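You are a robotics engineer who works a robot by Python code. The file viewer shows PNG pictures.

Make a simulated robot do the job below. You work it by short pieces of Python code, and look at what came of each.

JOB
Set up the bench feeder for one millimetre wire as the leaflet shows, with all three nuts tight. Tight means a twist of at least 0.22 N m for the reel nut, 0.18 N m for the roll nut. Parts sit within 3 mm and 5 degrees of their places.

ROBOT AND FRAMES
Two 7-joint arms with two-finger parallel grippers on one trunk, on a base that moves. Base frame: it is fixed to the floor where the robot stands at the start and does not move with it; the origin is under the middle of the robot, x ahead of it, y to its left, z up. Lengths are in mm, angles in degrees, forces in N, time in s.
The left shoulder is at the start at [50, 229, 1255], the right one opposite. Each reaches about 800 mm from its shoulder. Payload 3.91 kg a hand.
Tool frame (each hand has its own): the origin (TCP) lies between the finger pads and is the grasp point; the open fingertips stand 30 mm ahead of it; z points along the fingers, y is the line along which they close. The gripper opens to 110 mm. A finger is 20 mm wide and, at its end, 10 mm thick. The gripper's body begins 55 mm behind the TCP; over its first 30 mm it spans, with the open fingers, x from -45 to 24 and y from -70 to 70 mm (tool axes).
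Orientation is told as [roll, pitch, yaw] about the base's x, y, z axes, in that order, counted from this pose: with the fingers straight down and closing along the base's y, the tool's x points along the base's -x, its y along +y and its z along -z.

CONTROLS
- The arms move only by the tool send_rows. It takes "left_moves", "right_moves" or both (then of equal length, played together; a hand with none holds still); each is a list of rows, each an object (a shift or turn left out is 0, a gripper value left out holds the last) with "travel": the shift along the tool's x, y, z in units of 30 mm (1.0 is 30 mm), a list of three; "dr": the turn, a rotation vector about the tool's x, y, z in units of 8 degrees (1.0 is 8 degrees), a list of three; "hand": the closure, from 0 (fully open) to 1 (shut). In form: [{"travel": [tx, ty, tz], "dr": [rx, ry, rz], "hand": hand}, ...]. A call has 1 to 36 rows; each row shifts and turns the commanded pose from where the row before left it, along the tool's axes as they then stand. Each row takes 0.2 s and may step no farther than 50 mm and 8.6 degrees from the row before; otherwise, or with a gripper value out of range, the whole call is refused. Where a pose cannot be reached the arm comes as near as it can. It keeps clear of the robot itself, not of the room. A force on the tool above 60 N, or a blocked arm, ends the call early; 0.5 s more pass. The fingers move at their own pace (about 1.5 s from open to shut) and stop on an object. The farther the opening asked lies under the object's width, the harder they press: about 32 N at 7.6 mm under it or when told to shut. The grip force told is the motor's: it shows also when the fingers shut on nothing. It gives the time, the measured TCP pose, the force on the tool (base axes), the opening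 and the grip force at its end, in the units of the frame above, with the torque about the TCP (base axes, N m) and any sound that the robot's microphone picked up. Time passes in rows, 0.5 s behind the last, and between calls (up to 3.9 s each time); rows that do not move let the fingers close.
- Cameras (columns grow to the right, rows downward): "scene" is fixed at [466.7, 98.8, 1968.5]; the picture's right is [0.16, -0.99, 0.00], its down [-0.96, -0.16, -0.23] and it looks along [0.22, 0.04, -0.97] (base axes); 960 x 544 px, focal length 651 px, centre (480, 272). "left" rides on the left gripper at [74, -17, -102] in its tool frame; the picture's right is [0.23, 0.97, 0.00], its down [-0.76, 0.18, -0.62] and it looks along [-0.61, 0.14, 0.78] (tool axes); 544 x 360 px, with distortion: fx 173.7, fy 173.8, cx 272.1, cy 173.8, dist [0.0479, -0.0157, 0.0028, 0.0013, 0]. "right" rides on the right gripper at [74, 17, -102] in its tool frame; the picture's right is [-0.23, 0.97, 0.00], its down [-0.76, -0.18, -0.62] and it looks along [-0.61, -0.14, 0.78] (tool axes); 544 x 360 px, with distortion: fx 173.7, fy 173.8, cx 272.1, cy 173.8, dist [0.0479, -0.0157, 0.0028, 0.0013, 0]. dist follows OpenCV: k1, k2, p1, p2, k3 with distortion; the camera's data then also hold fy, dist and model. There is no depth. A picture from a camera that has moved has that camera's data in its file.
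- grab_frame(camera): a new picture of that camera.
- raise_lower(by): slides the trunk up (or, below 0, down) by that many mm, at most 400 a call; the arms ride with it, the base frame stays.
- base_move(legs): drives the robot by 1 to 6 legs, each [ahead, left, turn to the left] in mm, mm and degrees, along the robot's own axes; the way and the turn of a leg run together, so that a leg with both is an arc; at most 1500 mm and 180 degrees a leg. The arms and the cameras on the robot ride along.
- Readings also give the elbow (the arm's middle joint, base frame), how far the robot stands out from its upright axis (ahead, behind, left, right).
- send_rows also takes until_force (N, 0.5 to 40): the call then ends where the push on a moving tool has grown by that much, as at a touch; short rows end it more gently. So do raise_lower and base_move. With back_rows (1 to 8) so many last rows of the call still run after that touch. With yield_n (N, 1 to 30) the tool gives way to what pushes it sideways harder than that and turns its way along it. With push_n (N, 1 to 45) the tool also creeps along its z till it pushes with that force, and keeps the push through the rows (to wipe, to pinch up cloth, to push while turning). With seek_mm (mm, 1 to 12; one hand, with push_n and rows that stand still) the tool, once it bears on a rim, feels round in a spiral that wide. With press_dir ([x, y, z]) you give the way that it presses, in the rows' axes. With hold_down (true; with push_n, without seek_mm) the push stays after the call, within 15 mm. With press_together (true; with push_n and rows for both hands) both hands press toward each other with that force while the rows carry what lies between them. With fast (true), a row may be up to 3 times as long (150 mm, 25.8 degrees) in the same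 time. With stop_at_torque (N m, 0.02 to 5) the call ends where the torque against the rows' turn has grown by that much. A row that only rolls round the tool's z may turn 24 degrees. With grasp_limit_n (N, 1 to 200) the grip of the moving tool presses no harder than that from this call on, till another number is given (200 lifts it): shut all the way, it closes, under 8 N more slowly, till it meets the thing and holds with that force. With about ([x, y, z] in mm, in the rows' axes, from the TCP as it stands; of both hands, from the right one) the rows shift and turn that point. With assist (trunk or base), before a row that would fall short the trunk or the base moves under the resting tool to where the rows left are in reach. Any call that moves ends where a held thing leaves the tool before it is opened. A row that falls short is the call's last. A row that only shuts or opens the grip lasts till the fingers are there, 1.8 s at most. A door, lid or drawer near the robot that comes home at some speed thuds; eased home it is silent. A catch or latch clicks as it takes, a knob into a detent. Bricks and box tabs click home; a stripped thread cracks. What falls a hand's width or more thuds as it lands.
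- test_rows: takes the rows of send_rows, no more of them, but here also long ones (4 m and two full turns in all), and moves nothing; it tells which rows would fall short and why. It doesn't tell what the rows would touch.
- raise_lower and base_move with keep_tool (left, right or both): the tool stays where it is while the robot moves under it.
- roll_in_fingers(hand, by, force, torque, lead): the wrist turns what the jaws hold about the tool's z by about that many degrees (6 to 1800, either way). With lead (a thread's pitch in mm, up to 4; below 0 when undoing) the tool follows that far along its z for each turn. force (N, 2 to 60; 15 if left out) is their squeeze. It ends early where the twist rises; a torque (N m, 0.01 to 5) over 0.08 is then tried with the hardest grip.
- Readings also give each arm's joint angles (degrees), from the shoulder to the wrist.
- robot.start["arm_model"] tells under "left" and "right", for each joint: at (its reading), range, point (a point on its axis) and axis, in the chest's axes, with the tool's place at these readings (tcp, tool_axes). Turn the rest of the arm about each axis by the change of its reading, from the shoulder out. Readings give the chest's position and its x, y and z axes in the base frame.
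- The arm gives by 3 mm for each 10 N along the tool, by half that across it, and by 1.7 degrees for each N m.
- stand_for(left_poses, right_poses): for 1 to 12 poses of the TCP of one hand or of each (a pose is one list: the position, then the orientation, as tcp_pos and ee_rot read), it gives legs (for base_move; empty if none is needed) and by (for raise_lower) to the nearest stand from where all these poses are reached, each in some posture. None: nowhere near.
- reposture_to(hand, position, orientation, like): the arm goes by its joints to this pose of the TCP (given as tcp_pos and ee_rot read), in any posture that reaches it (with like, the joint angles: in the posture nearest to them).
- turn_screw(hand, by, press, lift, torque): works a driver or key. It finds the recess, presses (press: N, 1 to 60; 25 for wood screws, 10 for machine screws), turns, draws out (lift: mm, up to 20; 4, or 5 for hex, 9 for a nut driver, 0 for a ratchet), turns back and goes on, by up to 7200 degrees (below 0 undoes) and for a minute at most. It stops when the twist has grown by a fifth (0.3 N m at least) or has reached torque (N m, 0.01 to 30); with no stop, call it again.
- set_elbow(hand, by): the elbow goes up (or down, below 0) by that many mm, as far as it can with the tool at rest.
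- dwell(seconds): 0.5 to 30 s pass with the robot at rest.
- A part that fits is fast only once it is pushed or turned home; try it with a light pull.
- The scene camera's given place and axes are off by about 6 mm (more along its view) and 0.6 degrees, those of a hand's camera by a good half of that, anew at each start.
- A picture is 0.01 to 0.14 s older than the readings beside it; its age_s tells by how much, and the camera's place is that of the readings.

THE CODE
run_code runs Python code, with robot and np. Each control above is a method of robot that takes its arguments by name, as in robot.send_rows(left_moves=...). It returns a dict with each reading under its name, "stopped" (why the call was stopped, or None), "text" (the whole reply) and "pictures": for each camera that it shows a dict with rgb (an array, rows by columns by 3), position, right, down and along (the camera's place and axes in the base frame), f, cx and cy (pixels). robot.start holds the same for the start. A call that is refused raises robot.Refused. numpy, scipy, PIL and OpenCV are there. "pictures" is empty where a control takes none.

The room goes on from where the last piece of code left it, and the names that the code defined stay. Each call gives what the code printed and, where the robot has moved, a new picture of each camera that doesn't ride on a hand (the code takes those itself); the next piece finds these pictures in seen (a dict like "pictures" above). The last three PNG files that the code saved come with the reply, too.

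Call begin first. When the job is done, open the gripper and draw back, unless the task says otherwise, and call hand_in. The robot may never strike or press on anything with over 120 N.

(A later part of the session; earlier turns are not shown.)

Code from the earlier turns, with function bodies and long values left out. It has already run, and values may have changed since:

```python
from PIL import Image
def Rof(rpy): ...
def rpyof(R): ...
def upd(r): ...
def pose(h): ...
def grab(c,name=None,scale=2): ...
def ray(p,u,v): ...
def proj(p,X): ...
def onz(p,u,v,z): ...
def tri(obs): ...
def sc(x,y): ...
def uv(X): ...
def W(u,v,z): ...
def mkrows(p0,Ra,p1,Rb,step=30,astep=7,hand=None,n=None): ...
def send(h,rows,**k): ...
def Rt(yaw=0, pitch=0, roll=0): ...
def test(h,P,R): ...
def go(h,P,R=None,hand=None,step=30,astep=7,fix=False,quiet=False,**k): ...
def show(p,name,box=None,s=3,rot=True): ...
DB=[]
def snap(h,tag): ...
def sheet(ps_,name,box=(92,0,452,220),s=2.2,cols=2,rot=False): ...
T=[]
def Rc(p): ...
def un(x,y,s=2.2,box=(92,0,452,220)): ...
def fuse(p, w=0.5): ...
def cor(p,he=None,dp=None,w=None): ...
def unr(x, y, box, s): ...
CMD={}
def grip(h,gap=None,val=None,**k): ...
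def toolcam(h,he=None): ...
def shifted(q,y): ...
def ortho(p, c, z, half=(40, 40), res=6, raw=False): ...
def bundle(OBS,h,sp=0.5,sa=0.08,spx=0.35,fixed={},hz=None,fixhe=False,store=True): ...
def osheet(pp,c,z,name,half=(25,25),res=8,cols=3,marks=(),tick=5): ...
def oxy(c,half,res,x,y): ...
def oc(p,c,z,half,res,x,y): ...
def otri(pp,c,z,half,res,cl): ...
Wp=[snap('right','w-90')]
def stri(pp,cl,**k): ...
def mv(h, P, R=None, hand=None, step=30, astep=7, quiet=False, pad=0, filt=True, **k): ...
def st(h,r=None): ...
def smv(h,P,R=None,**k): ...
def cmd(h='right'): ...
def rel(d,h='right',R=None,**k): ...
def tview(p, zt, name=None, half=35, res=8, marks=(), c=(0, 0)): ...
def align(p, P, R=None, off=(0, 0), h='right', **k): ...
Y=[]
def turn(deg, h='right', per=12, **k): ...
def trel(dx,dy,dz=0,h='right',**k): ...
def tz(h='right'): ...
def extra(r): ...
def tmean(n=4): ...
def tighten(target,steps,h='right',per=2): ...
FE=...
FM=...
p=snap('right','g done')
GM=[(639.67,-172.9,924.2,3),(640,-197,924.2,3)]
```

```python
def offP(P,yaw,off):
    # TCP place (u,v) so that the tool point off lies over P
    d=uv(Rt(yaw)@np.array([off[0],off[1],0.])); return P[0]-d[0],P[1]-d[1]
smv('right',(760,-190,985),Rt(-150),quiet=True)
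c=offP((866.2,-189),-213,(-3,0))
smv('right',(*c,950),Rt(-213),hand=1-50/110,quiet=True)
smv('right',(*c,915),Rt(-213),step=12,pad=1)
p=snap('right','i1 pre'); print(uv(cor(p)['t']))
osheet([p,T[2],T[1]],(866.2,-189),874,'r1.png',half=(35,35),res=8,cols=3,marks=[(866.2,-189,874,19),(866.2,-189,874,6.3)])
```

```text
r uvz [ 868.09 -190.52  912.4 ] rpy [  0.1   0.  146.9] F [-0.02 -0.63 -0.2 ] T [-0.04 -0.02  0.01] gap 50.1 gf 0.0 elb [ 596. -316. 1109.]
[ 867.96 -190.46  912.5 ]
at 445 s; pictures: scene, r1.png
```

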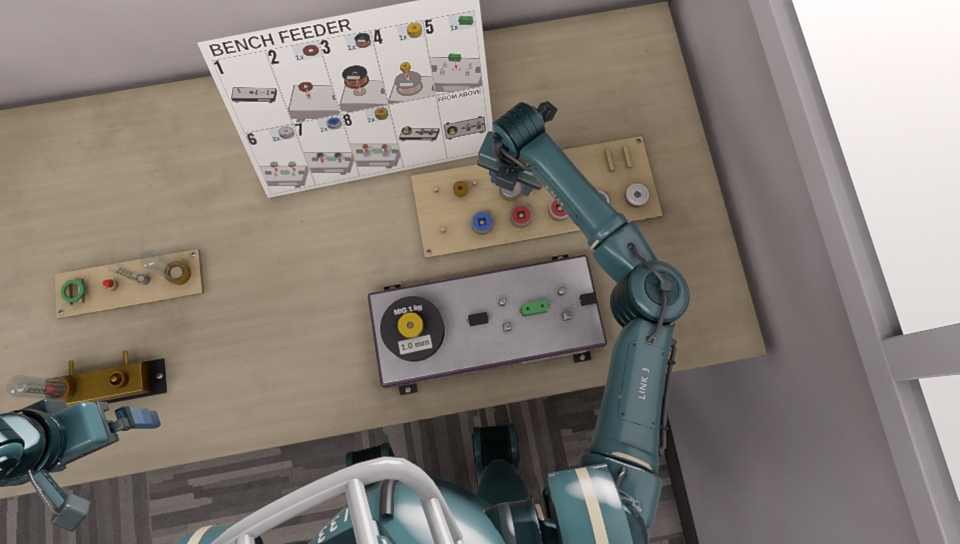

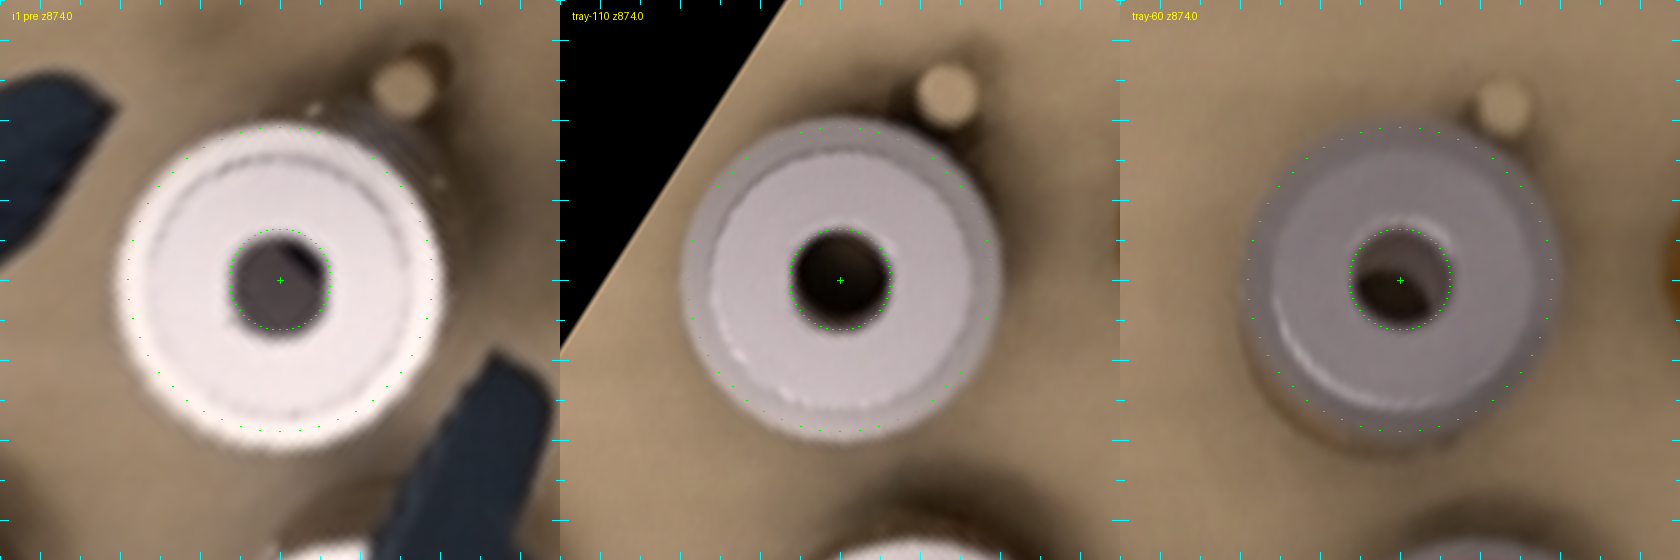

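```python
def pick(p,P,off,ztcp,ztop,r_out,r_in,force=20,sq=None):
    align(p,P,off=off,quiet=True)
    z=uv(cor(p)['t'])[2]
    r=rel((0,0,ztcp-z),step=3,until_force=4)
    if r['stopped']: return None
    grip('right',val=1,grasp_limit_n=force); send('right',[{}]); st('right')
    p=snap('right','grip'); zg=uv(cor(p)['t'])[2]; print('grip z',zg)
    r=rel((0,0,26),step=4,until_force=6)
    p=snap('right','up'); 
    tview(p,0.5*(zg+ztcp)-ztop,'r1.png',half=30,res=12,marks=[(off[0],off[1],r_out),(off[0],off[1],r_in)+((sq,) if sq is not None else ())])
    return p
pu=pick(p,(865.5,-188.8),(-3,0),891.5,874.2,20.2,6.5)
```

```text
shift [0.08 0.04 0.  ]
r uvz [ 869.81 -189.86  891.3 ] rpy [  0.1   0.  146.9] F [ 0.33 -0.86 -0.5 ] T [0.   0.01 0.01] gap 50.1 gf 0.0 elb [ 597. -311. 1099.]
r uvz [ 869.43 -189.73  892.5 ] rpy [  0.2   0.  146.9] F [ 0.46 -0.8  -0.2 ] T [ 0.05 -0.03 -0.01] gap 39.5 gf 17.2 elb [ 595. -312. 1102.]
grip z 892.3592004019256
r uvz [ 869.39 -191.62  918.4 ] rpy [  0.2   0.  147. ] F [-0.42 -0.27 -1.9 ] T [-0.01  0.    0.01] gap 39.5 gf 17.3 elb [ 598. -316. 1110.]
at 451 s; pictures: scene, r1.png
```

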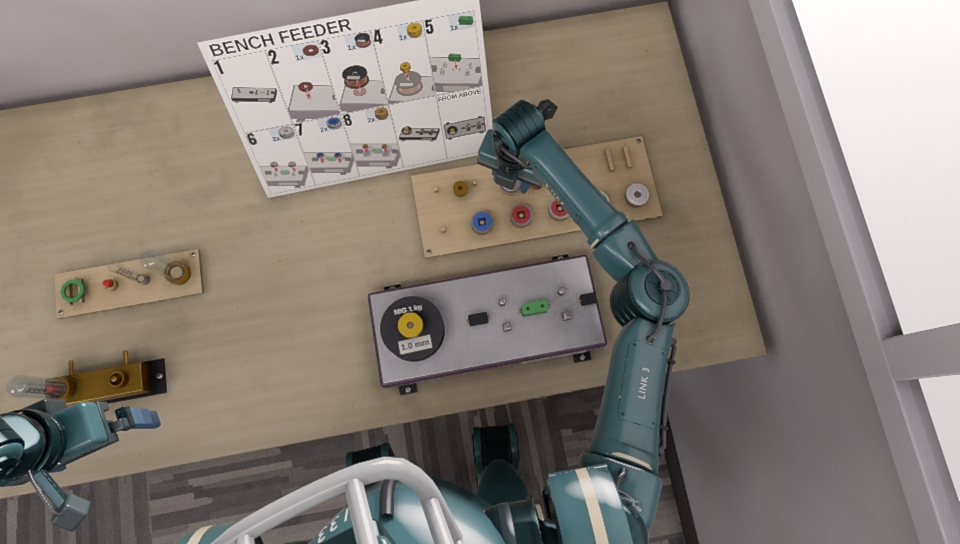

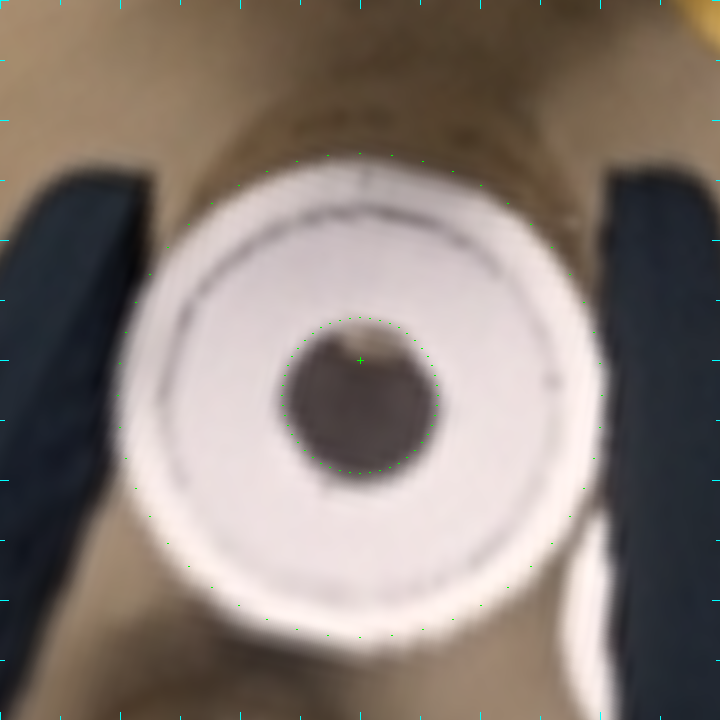

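```python
def over(P,yaw,off,zh,tag,marks=None,half=(45,60)):
    c=offP(P,yaw,off)
    z=cmd()[2]
    if z<980: 
        q=cmd(); smv('right',(q[0]-15,q[1],985),step=20,quiet=True)
    smv('right',(*c,990),Rt(yaw),step=25,quiet=True)
    smv('right',(*c,zh+14),Rt(yaw),step=10,quiet=True)
    smv('right',(*c,zh),Rt(yaw),step=5,pad=1)
    p=snap('right',tag); print(uv(cor(p)['t']),'aim',np.array(c))
    osheet([p],(640,P[1]),915,'r1.png',half=half,res=9,cols=1,marks=marks if marks is not None else FM[:4]+FM[6:]+GM)
    return p
p=over(FE['idl1'],-180,(-3.8,0),959,'i1 over')
```

```text
r uvz [ 666.76 -135.68  958.  ] rpy [  -0.2    0.4 -179.7] F [ 0.42  0.27 -0.5 ] T [-0.04  0.01  0.  ] gap 39.5 gf 18.3 elb [ 530. -402. 1109.]
[ 665.9  -135.86  957.66] aim [ 664.2 -134.9]
at 456 s; pictures: scene, r1.png
```

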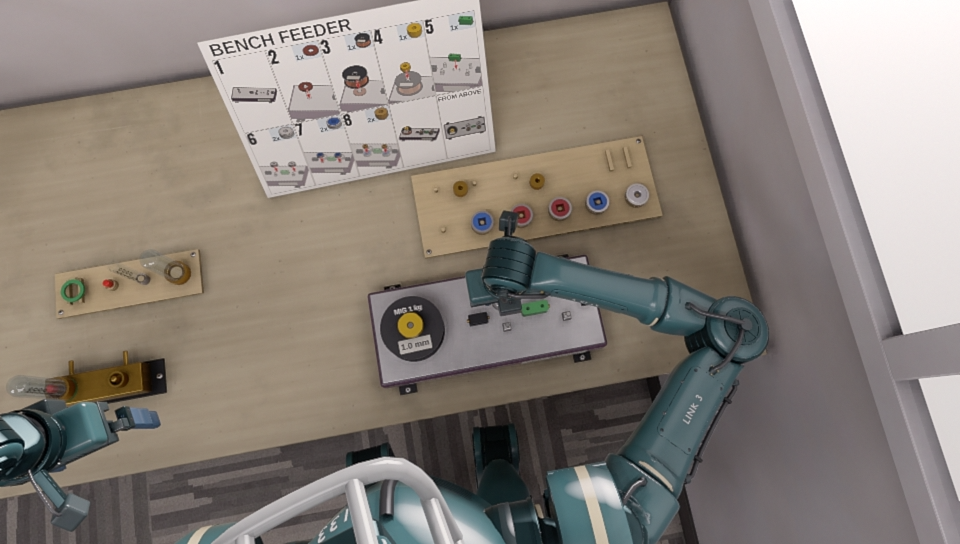

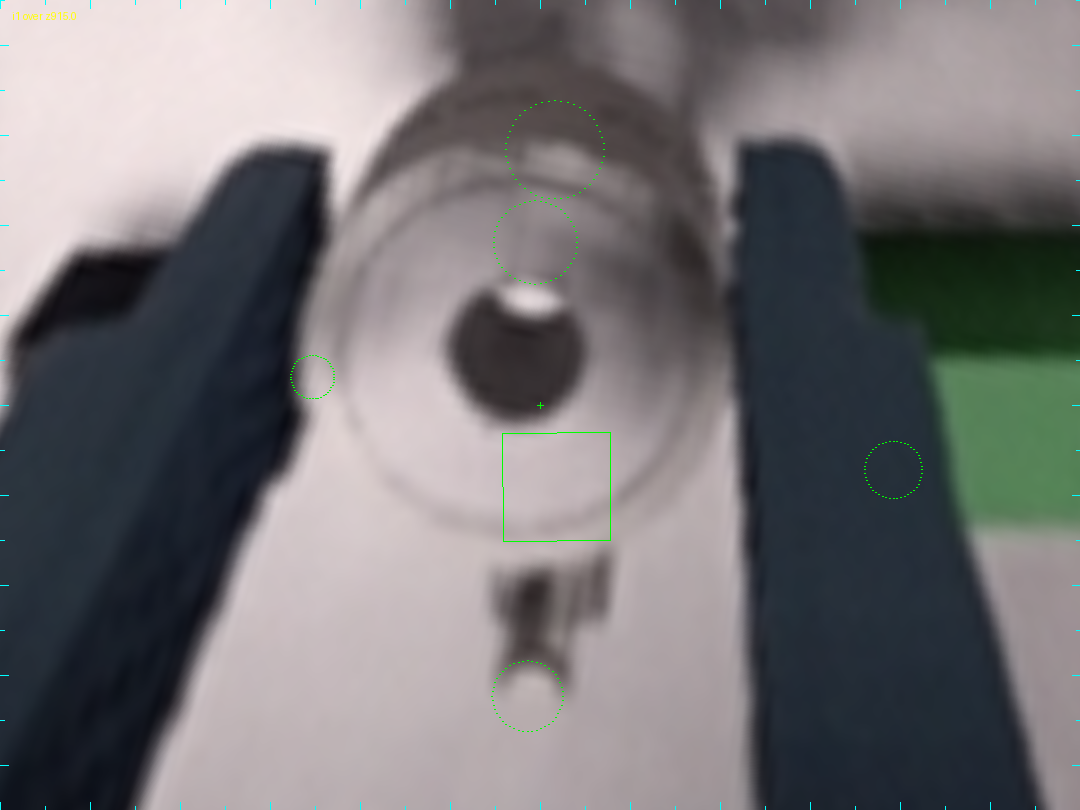

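```python
osheet([p],(640,-175),915,'r1.png',half=(45,95),res=8,cols=1,marks=FM[:4]+FM[6:]+GM)
```

```text
at 456 s; pictures: r1.png
```

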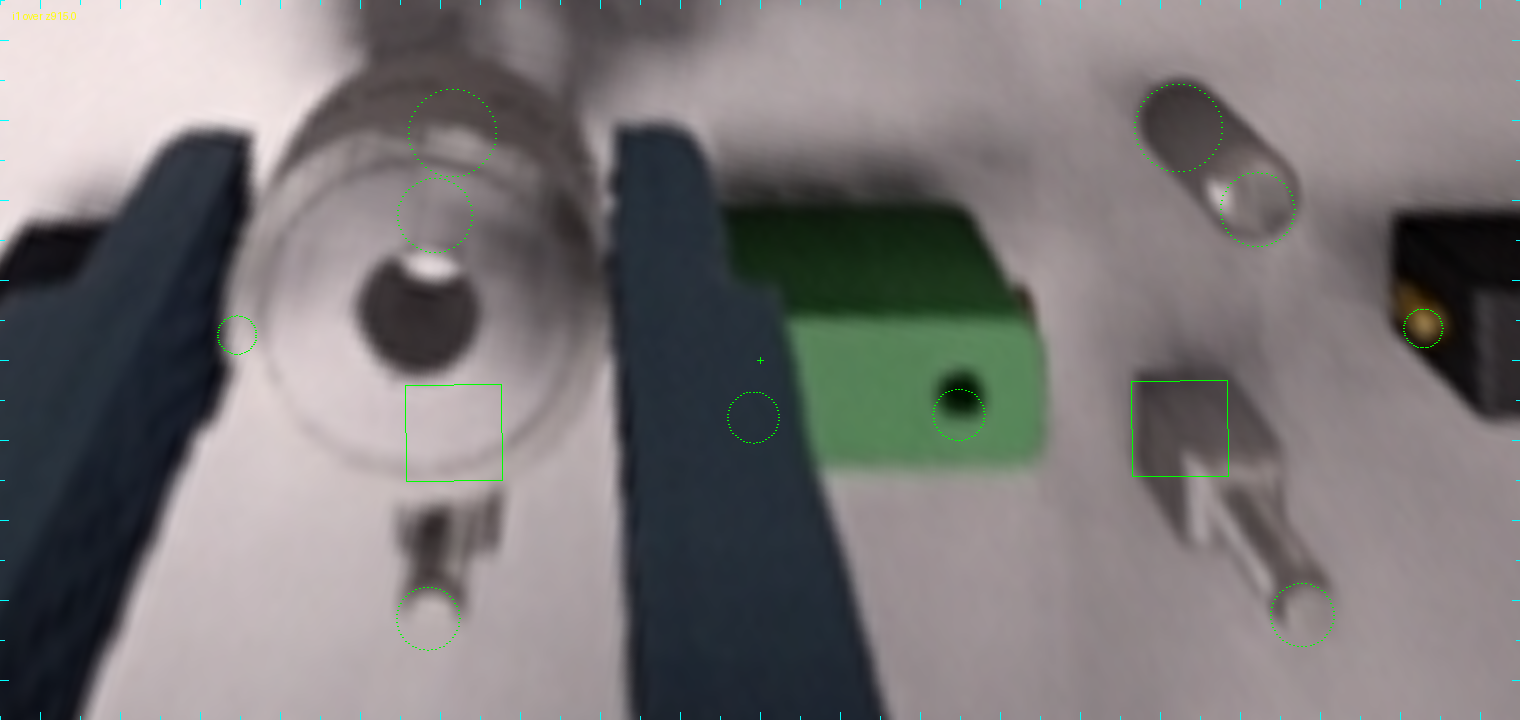

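```python
pg=[q for q in DB if q['tag']=='g done'][0]
A=lambda x,y: oc(pg,(640,-185),915,(45,85),9,x,y); B=lambda x,y: oc(p,(640,-175),915,(45,95),8,x,y)
for n,a_,b_ in [('hole R',(919,414),(960,393)),('noz2',(1409,401),(1423,324)),('idl2 top',(1243,216),(1257,203)),('stud1',(339,626),(431,620)),('stud2',(1320,620),(1305,612))]:
    X,e=tri([A(*a_),B(*b_)]); print(n,uv(X),e)
s=robot.grab_frame(camera='scene')['pictures']['scene']
Image.fromarray(s['rgb']).crop((460,275,610,345)).resize((1500,700),Image.BICUBIC).save('r1.png')
```

```text
hole R [ 639.67 -198.61  920.55] [0.3, 0.3]
noz2 [ 639.71 -262.85  908.06] [0.0, 0.0]
idl2 top [ 660.93 -235.93  917.56] [0.2, 0.2]
stud1 [ 618.36 -135.45  926.85] [0.0, 0.0]
stud2 [ 619.08 -236.33  926.87] [0.3, 0.3]
at 456 s; pictures: r1.png
```

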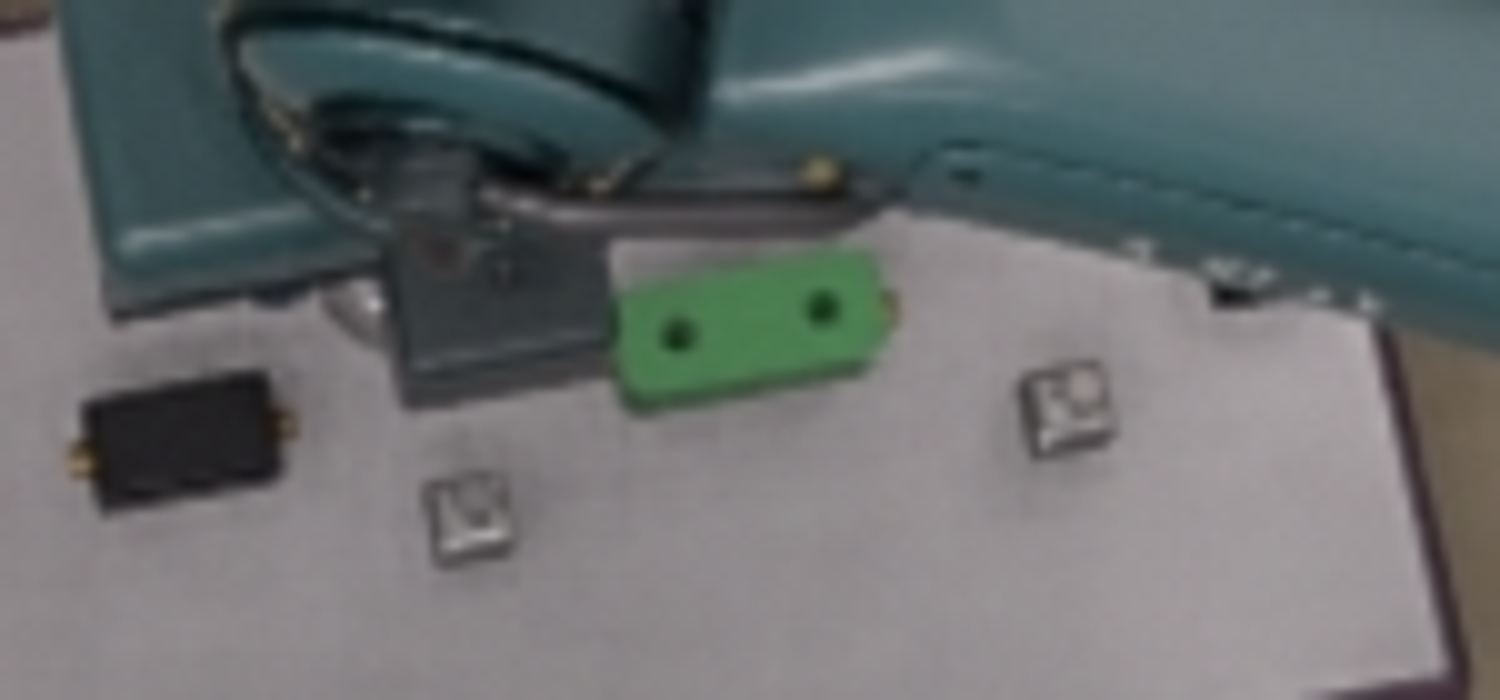

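```python
def lower(p,P,off,zseat,yaw=None,f=3):
    align(p,P,off=off,quiet=True,R=None if yaw is None else Rt(yaw))
    z=uv(cor(p)['t'])[2]
    r=rel((0,0,zseat-3-z),step=1,until_force=f)
    p=snap('right','touch'); t=uv(cor(p)['t']); print('stopped at',t,'seat',zseat)
    return p,t
p,t=lower(p,(660.8,-135.1),(-3.8,0),933.4,yaw=-180)
```

```text
shift [-1.43  0.67  0.  ]
r uvz [ 663.9  -133.59  932.5 ] rpy [  -0.3   -0.1 -180. ] F [-0.49 -0.46  0.2 ] T [-0.07 -0.03  0.02] gap 39.5 gf 18.0 elb [ 528. -404. 1099.]
   >> ["stopped in row 28 (right hand): the force on the tool changed by as much as was asked; the commanded pose now lies on the row's line, as far along as the tool got"]
stopped at [ 663.51 -133.9   932.82] seat 933.4
at 463 s; pictures: scene
```

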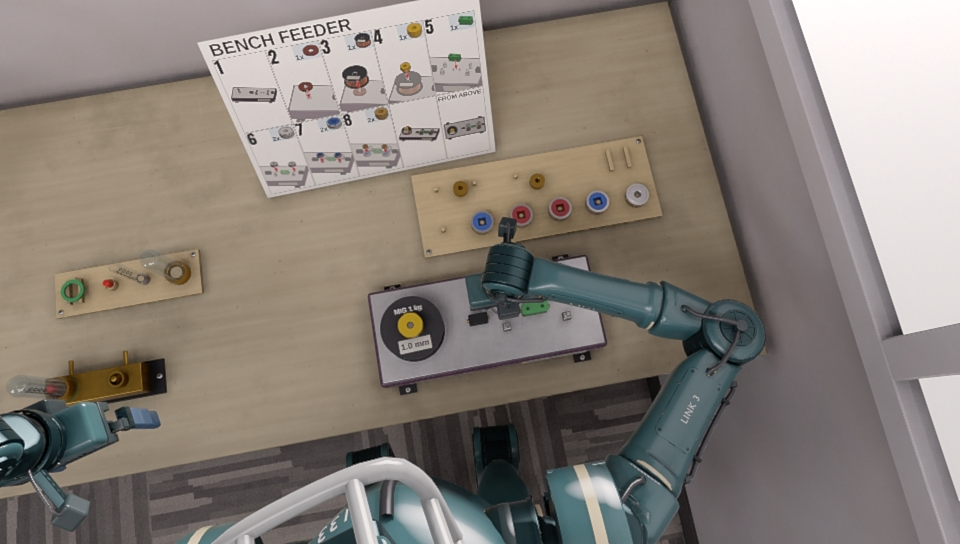

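```python
def release(gap=48,push=8,up=50):
    if push:
        r=send('right',[{}]*6,push_n=push); CMD.pop('right',None); st('right')
        p=snap('right','pushed'); t=uv(cor(p)['t']); print('pushed',t)
    grip('right',gap); st('right')
    r=rel((0,0,up),step=5,until_force=6)
release()
grip('right',100)
C=[]
for P,yaw in [((645,-175,980),-180),((640,-175,980),-90),((635,-175,980),-10)]:
    smv('right',P,Rt(yaw),pad=1,quiet=True); C.append(snap('right','c%d'%yaw))
IM=[(660.4,-134.9,915.6,20.2)]
osheet(C,(640,-175),920,'r1.png',half=(45,75),res=5.3,cols=2,marks=FM[:4]+FM[6:]+GM+IM)
```

```text
r uvz [ 663.84 -133.46  932.5 ] rpy [  -0.1    0.  -180.1] F [-0.26 -0.44  5.9 ] T [-0.12  0.07  0.03] gap 39.5 gf 17.9 elb [ 528. -404. 1099.]
pushed [ 663.46 -133.81  932.73]
r uvz [ 663.9  -133.59  932.6 ] rpy [  -0.3    0.  -180. ] F [-0.69  0.14  0.4 ] T [-0.03 -0.01  0.  ] gap 47.5 gf 0.1 elb [ 528. -404. 1099.]
r uvz [ 663.69 -135.64  979.2 ] rpy [  -0.3    0.  -180. ] F [ 1.04 -0.06 -0.2 ] T [ 0.01  0.04 -0.02] gap 47.5 gf 0.1 elb [ 533. -404. 1118.]
at 475 s; pictures: scene, r1.png
```

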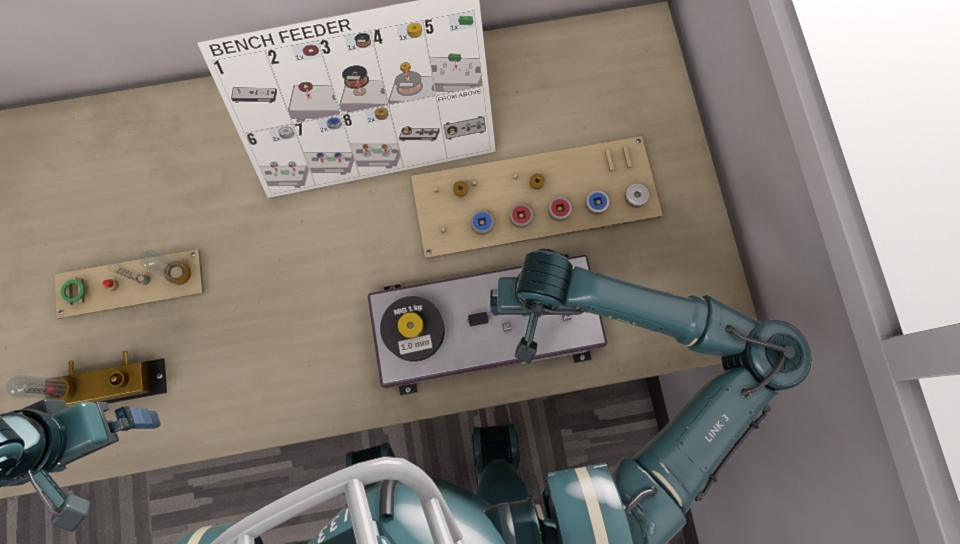

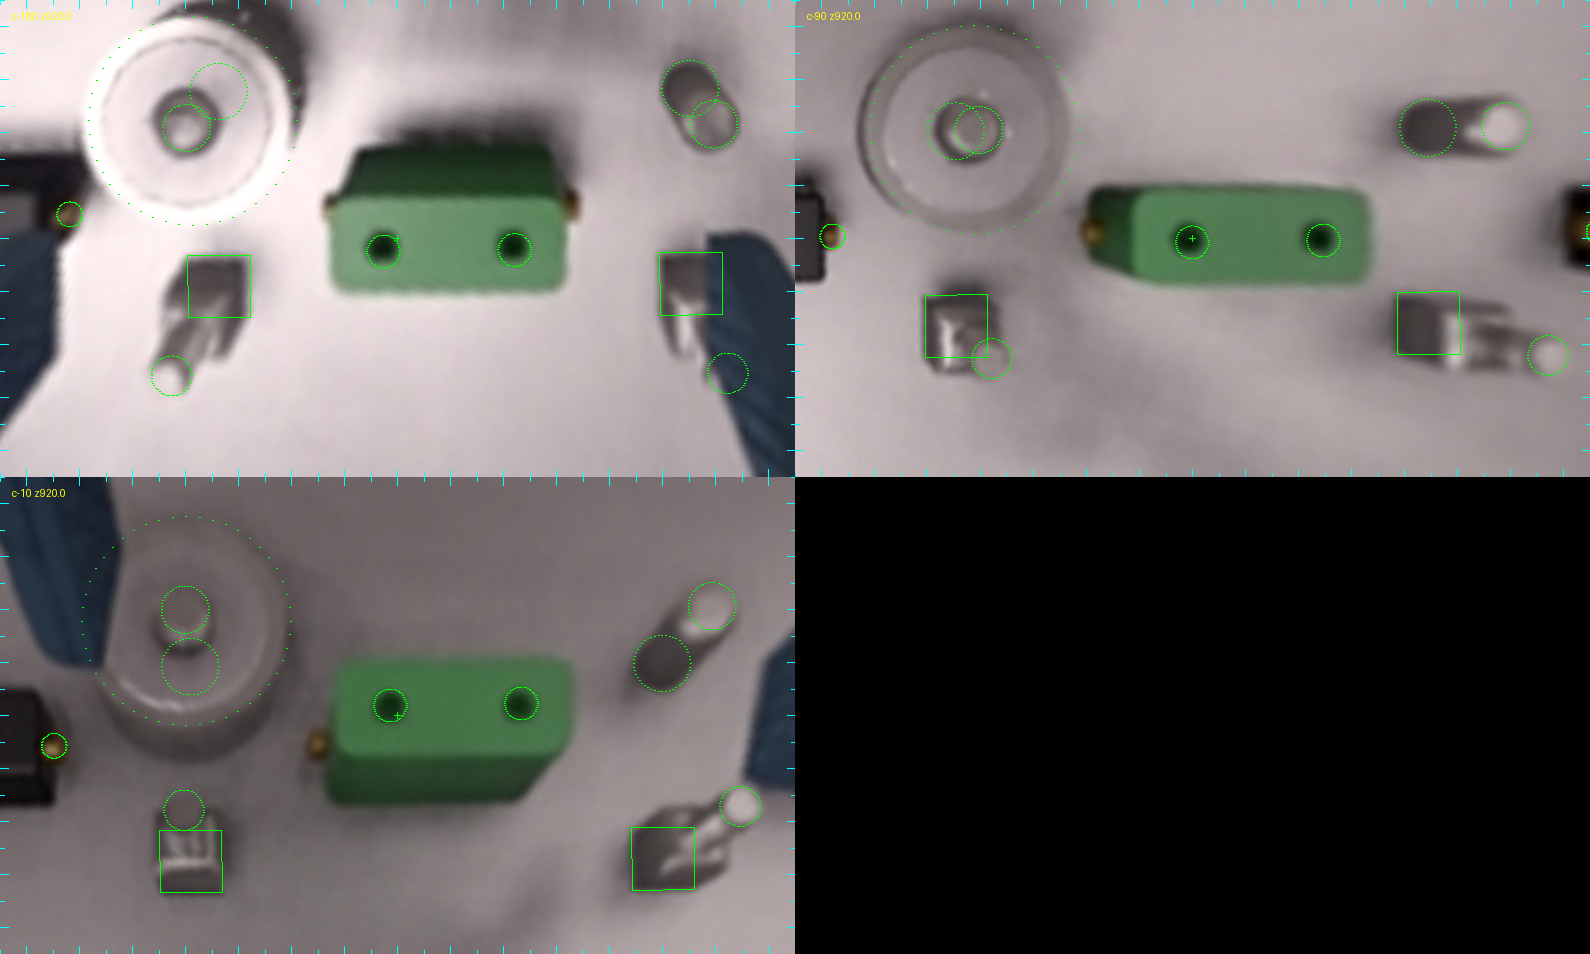

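```python
smv('right',(720,-280,985),Rt(-100),quiet=True)
c=offP((814.8,-410),-180,(-3,0))
smv('right',(*c,950),Rt(-180),hand=1-52/110,quiet=True)
smv('right',(*c,915),Rt(-180),step=12,pad=1)
p=snap('right','i2 pre'); print(uv(cor(p)['t']))
osheet([p,Wp[2]],(814.8,-410),874,'r1.png',half=(35,35),res=8,cols=2,marks=[(814.8,-410,874,20.2),(814.8,-410,874,6.5)])
```

```text
r uvz [ 817.95 -409.48  914.2 ] rpy [   0.2   -0.2 -179.9] F [ 0.46 -0.8  -0.6 ] T [ 0.01 -0.04  0.02] gap 52.2 gf 0.2 elb [ 517. -417. 1111.]
[ 818.19 -409.76  913.9 ]
at 482 s; pictures: scene, r1.png
```

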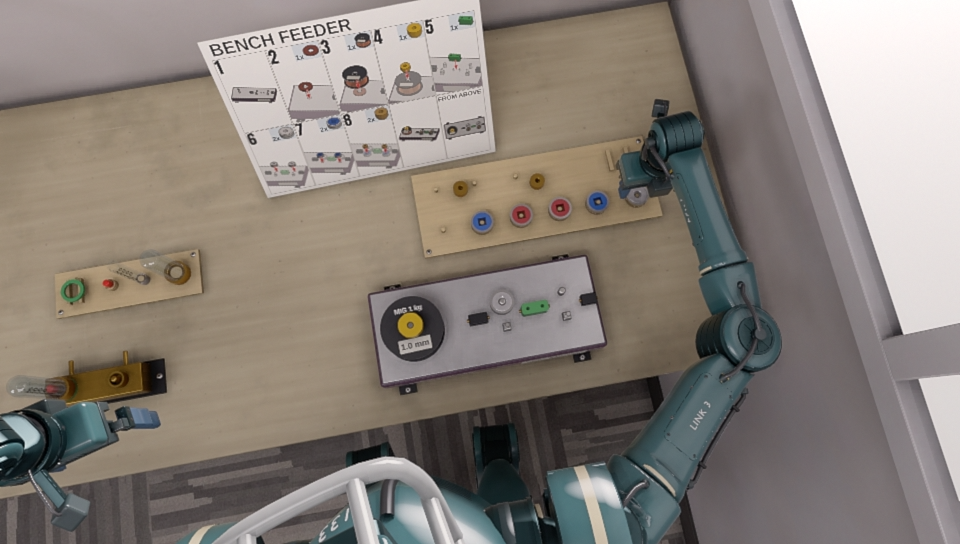

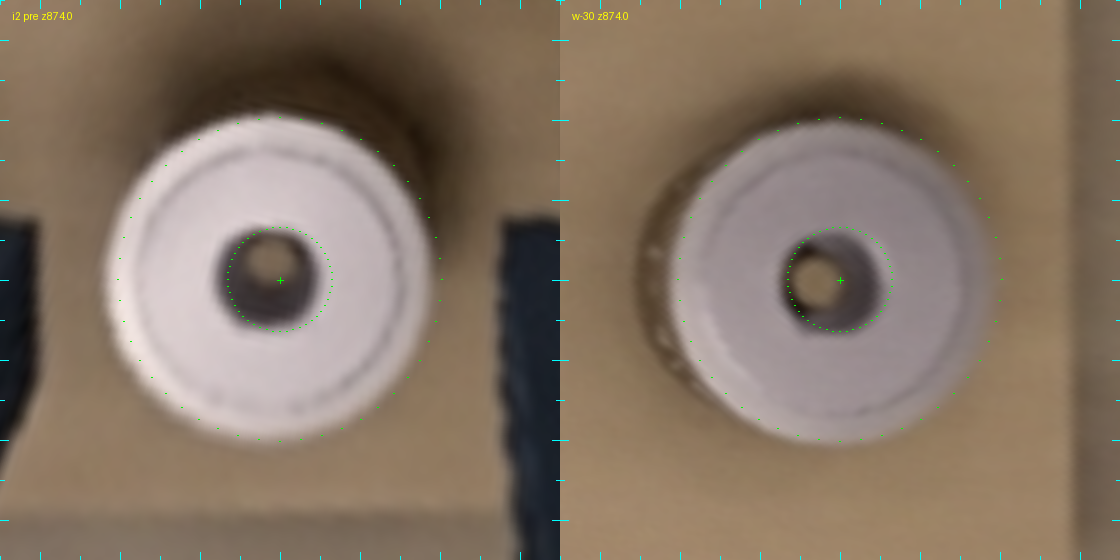

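```python
pu=pick(p,(815.1,-408.4),(-3,0),891.5,874.2,20.2,6.5)
```

```text
shift [0.   1.47 0.  ]
r uvz [ 817.94 -410.11  891.6 ] rpy [   0.2   -0.1 -179.9] F [-0.55 -0.33 -0.5 ] T [ 0.01 -0.   -0.02] gap 52.2 gf 0.0 elb [ 519. -414. 1106.]
r uvz [ 817.97 -410.02  891.5 ] rpy [   0.2   -0.1 -179.9] F [ 0.96  0.61 -0.9 ] T [-0.   -0.01 -0.03] gap 39.4 gf 17.9 elb [ 516. -415. 1103.]
grip z 891.432998876764
r uvz [ 817.33 -408.83  917.5 ] rpy [   0.2   -0.1 -179.9] F [ 0.58 -0.74 -1.7 ] T [ 0.01 -0.01  0.03] gap 39.4 gf 17.5 elb [ 516. -415. 1113.]
at 488 s; pictures: scene, r1.png
```

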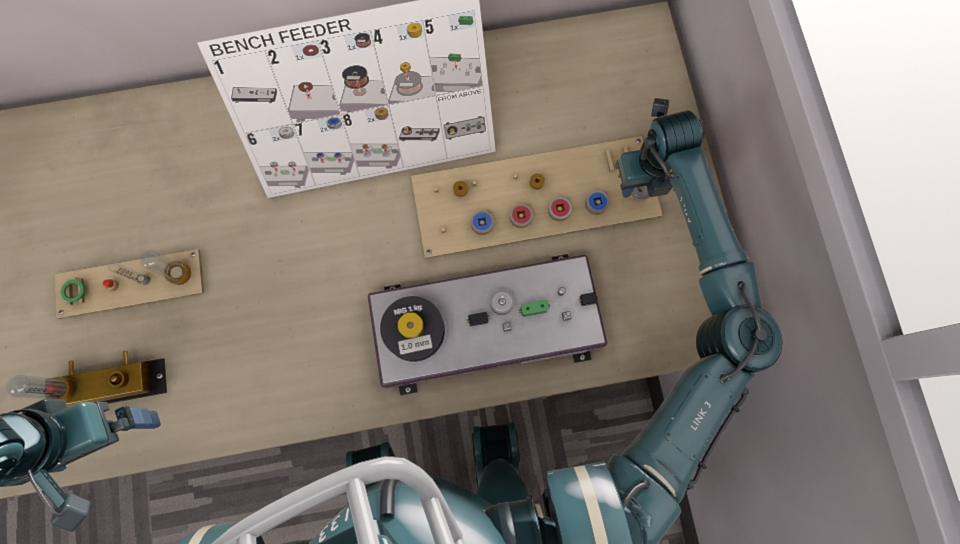

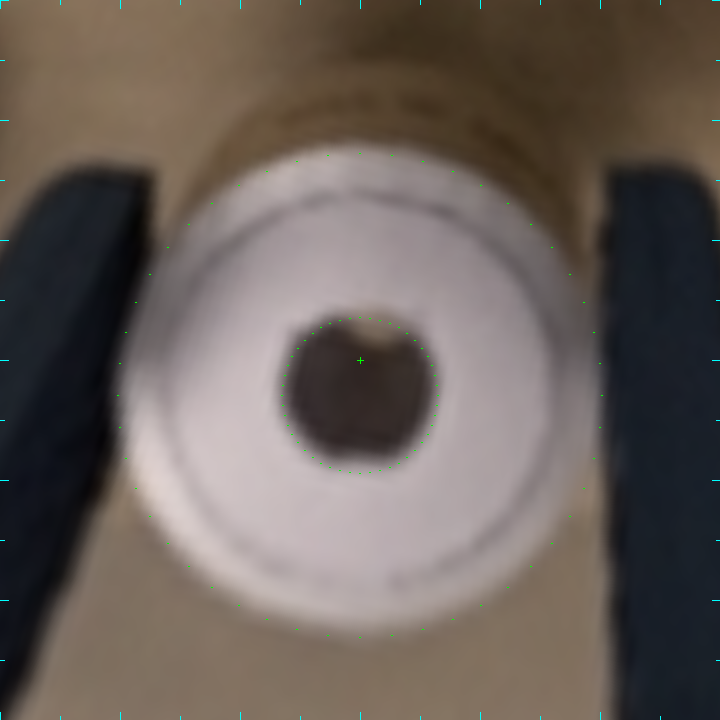

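```python
p=over(FE['idl2'],-180,(-2.3,0),959,'i2 over')
osheet([p],(640,-200),915,'r1.png',half=(45,95),res=8,cols=1,marks=FM[:4]+FM[6:]+GM)
```

```text
r uvz [ 663.65 -234.36  959.4 ] rpy [  -0.2    0.1 -179.9] F [-0.51 -0.24 -1.2 ] T [0.01 0.01 0.01] gap 39.4 gf 17.6 elb [ 459. -454. 1126.]
[ 663.76 -234.15  959.02] aim [ 663.4 -234.9]
at 493 s; pictures: scene, r1.png
```

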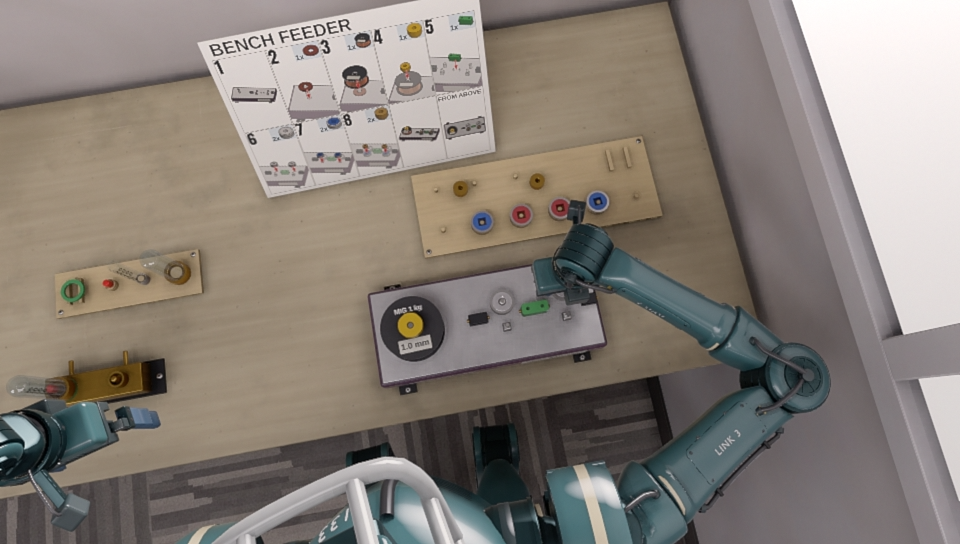

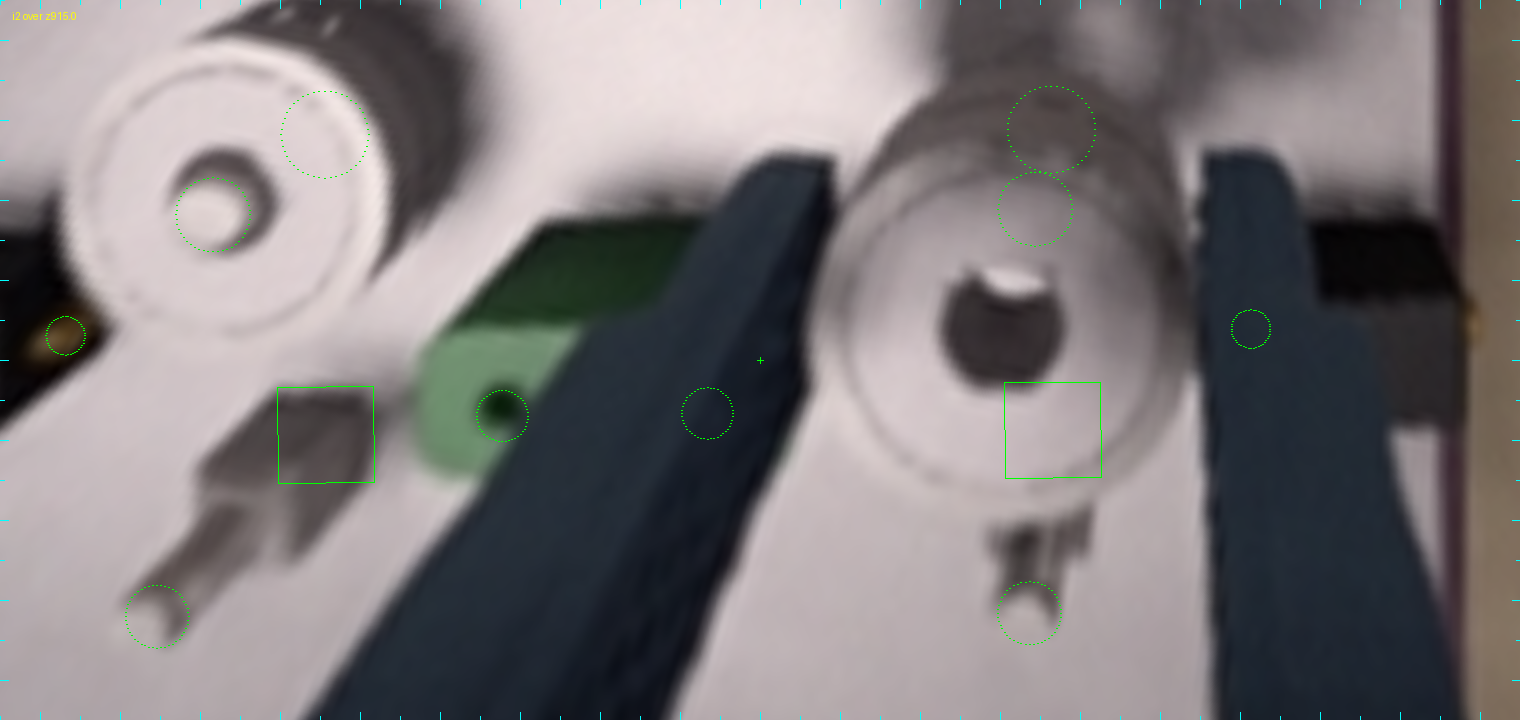

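```python
p,t=lower(p,(660.8,-234.5),(-2.3,0),932.7,yaw=-180)
if t[2]<935: release()
```

```text
shift [-0.67 -0.45  0.  ]
r uvz [ 663.49 -234.51  933.4 ] rpy [   0.3    0.  -179.9] F [-0.02 -0.63  1.2 ] T [ 0.02  0.02 -0.01] gap 39.4 gf 17.8 elb [ 458. -455. 1116.]
   >> ["stopped in row 28 (right hand): the force on the tool changed by as much as was asked; the commanded pose now lies on the row's line, as far along as the tool got"]
stopped at [ 663.15 -234.71  933.11] seat 932.7
r uvz [ 663.49 -234.51  933.3 ] rpy [   0.2    0.  -179.9] F [-0.14  2.28  5.5 ] T [-0.03  0.06 -0.02] gap 39.4 gf 18.4 elb [ 459. -454. 1116.]
pushed [ 663.12 -234.67  933.05]
r uvz [ 663.39 -234.48  933.3 ] rpy [   0.3    0.  -179.9] F [ 0.5  -0.08  0.2 ] T [ 0.    0.01 -0.01] gap 47.7 gf 0.0 elb [ 459. -454. 1116.]
r uvz [ 663.43 -235.55  979.  ] rpy [   0.3    0.1 -179.9] F [-0.41  0.04  0.2 ] T [0.   0.01 0.03] gap 47.7 gf 0.1 elb [ 461. -454. 1129.]
at 504 s; pictures: scene
```

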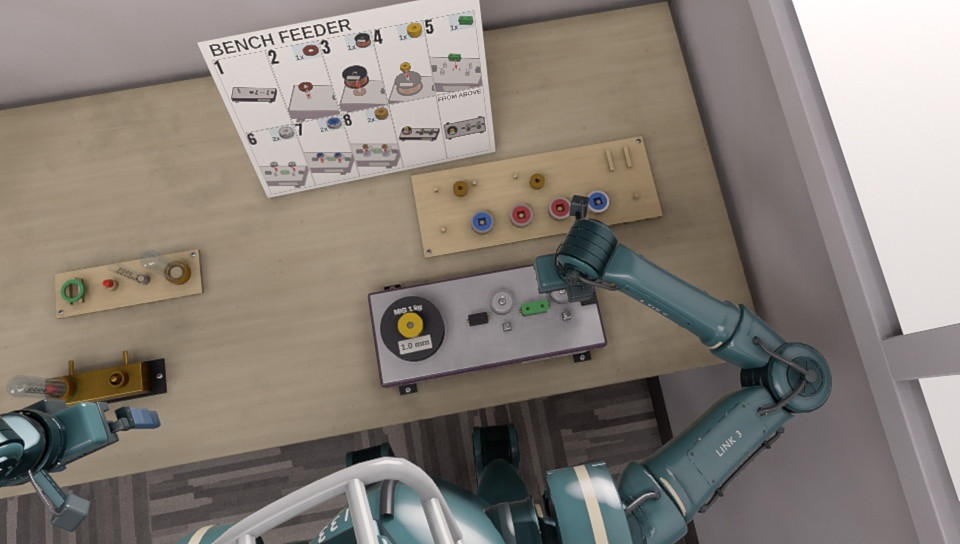

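```python
c=offP((813.2,-129),-180,(3,0))
smv('right',(*c,975),Rt(-180),hand=1-52/110,quiet=True,step=25)
smv('right',(*c,935),Rt(-180),step=15,quiet=True)
smv('right',(*c,915),Rt(-180),step=10,pad=1)
p=snap('right','b1 pre'); print(uv(cor(p)['t']))
osheet([p,Y[0],Y[2]],(813.2,-129),874,'r1.png',half=(23,23),res=12,cols=3,marks=[(813.2,-129,874,20.2),(813.2,-129,874,6.9,0.5)])
```

```text
r uvz [ 808.4  -130.45  912.2 ] rpy [  -0.1    0.3 -180. ] F [0.07 0.19 0.  ] T [ 0.    0.   -0.01] gap 51.4 gf 0.1 elb [ 584. -329. 1090.]
[ 809.26 -129.97  912.28]
at 508 s; pictures: scene, r1.png
```

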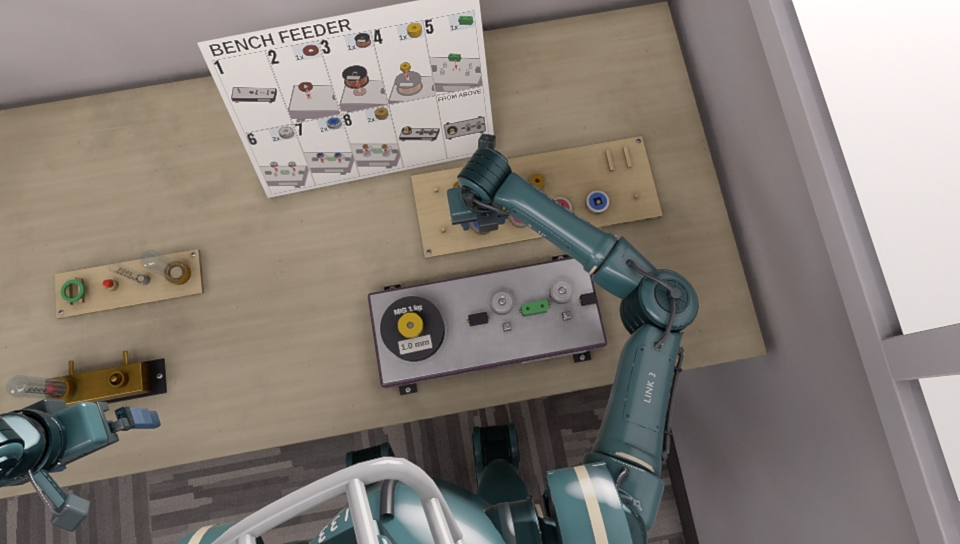

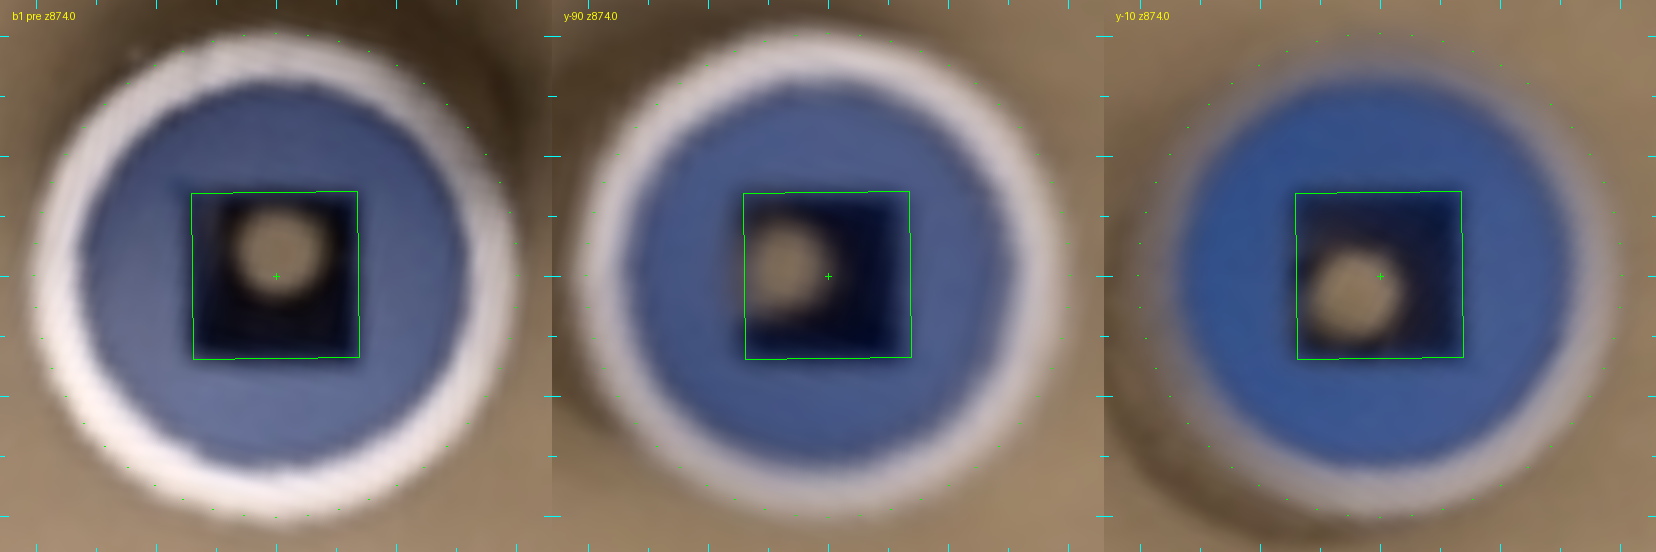

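```python
pu=pick(p,(813.2,-128.8),(3,0),891.5,874.2,20.2,7.0,sq=0)
```

```text
shift [0.81 1.12 0.  ]
r uvz [ 810.31 -130.18  894.3 ] rpy [  -0.1    0.3 -180. ] F [0.73 0.27 0.3 ] T [0.01 0.04 0.  ] gap 51.4 gf 0.2 elb [ 583. -328. 1086.]
r uvz [ 810.28 -129.96  894.2 ] rpy [  -0.1    0.3 -180. ] F [-0.1  -0.28 -0.6 ] T [ 0.05 -0.02  0.01] gap 39.6 gf 17.5 elb [ 585. -327. 1084.]
grip z 893.9723033717216
r uvz [ 811.04 -128.74  919.  ] rpy [  -0.2    0.3 -180. ] F [-0.35  1.4  -2.4 ] T [ 0.01 -0.01 -0.03] gap 39.6 gf 17.2 elb [ 586. -329. 1095.]
at 513 s; pictures: scene, r1.png
```

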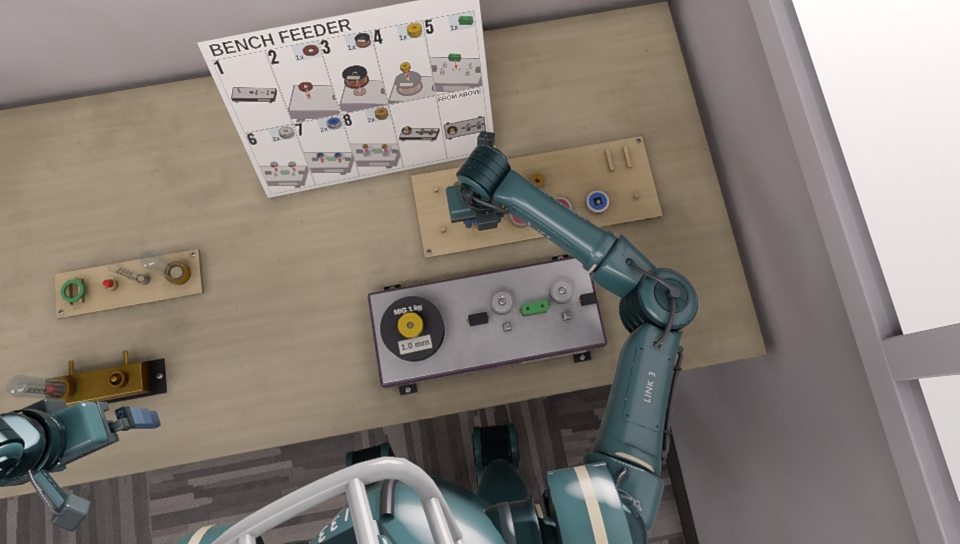

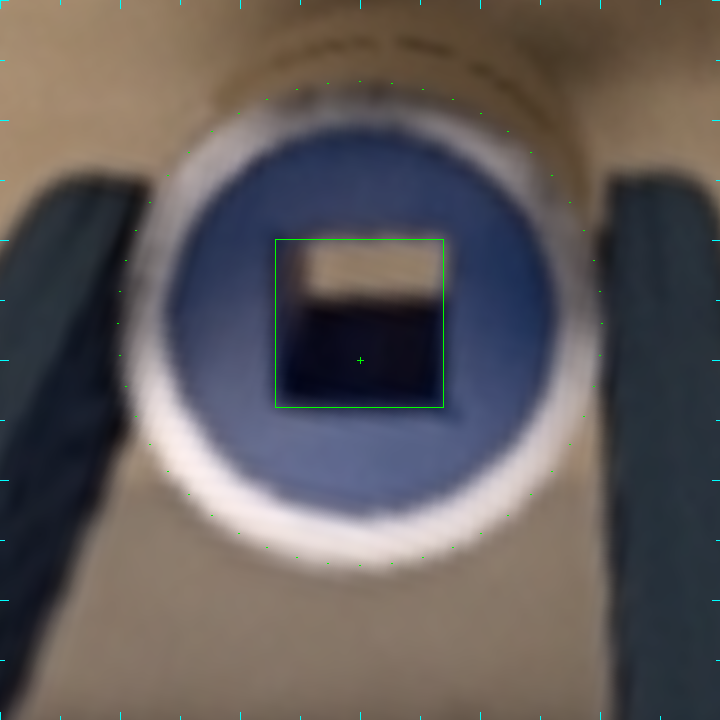

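```python
SQ1=(618.8,-135.1); SQ2=(619.4,-235.1)
p=over(SQ1,-178.8,(2.7,0),968,'b1 over')
osheet([p],(635,-175),915,'r1.png',half=(50,95),res=8,cols=1,marks=FM[:4]+FM[8:]+GM)
```

```text
r uvz [ 616.41 -136.47  966.8 ] rpy [   0.1   -0.4 -178.9] F [ 0.79 -0.18 -0.9 ] T [0.03 0.03 0.02] gap 39.6 gf 18.0 elb [ 516. -414. 1108.]
[ 616.23 -136.    966.96] aim [ 616.1  -135.16]
at 519 s; pictures: scene, r1.png
```

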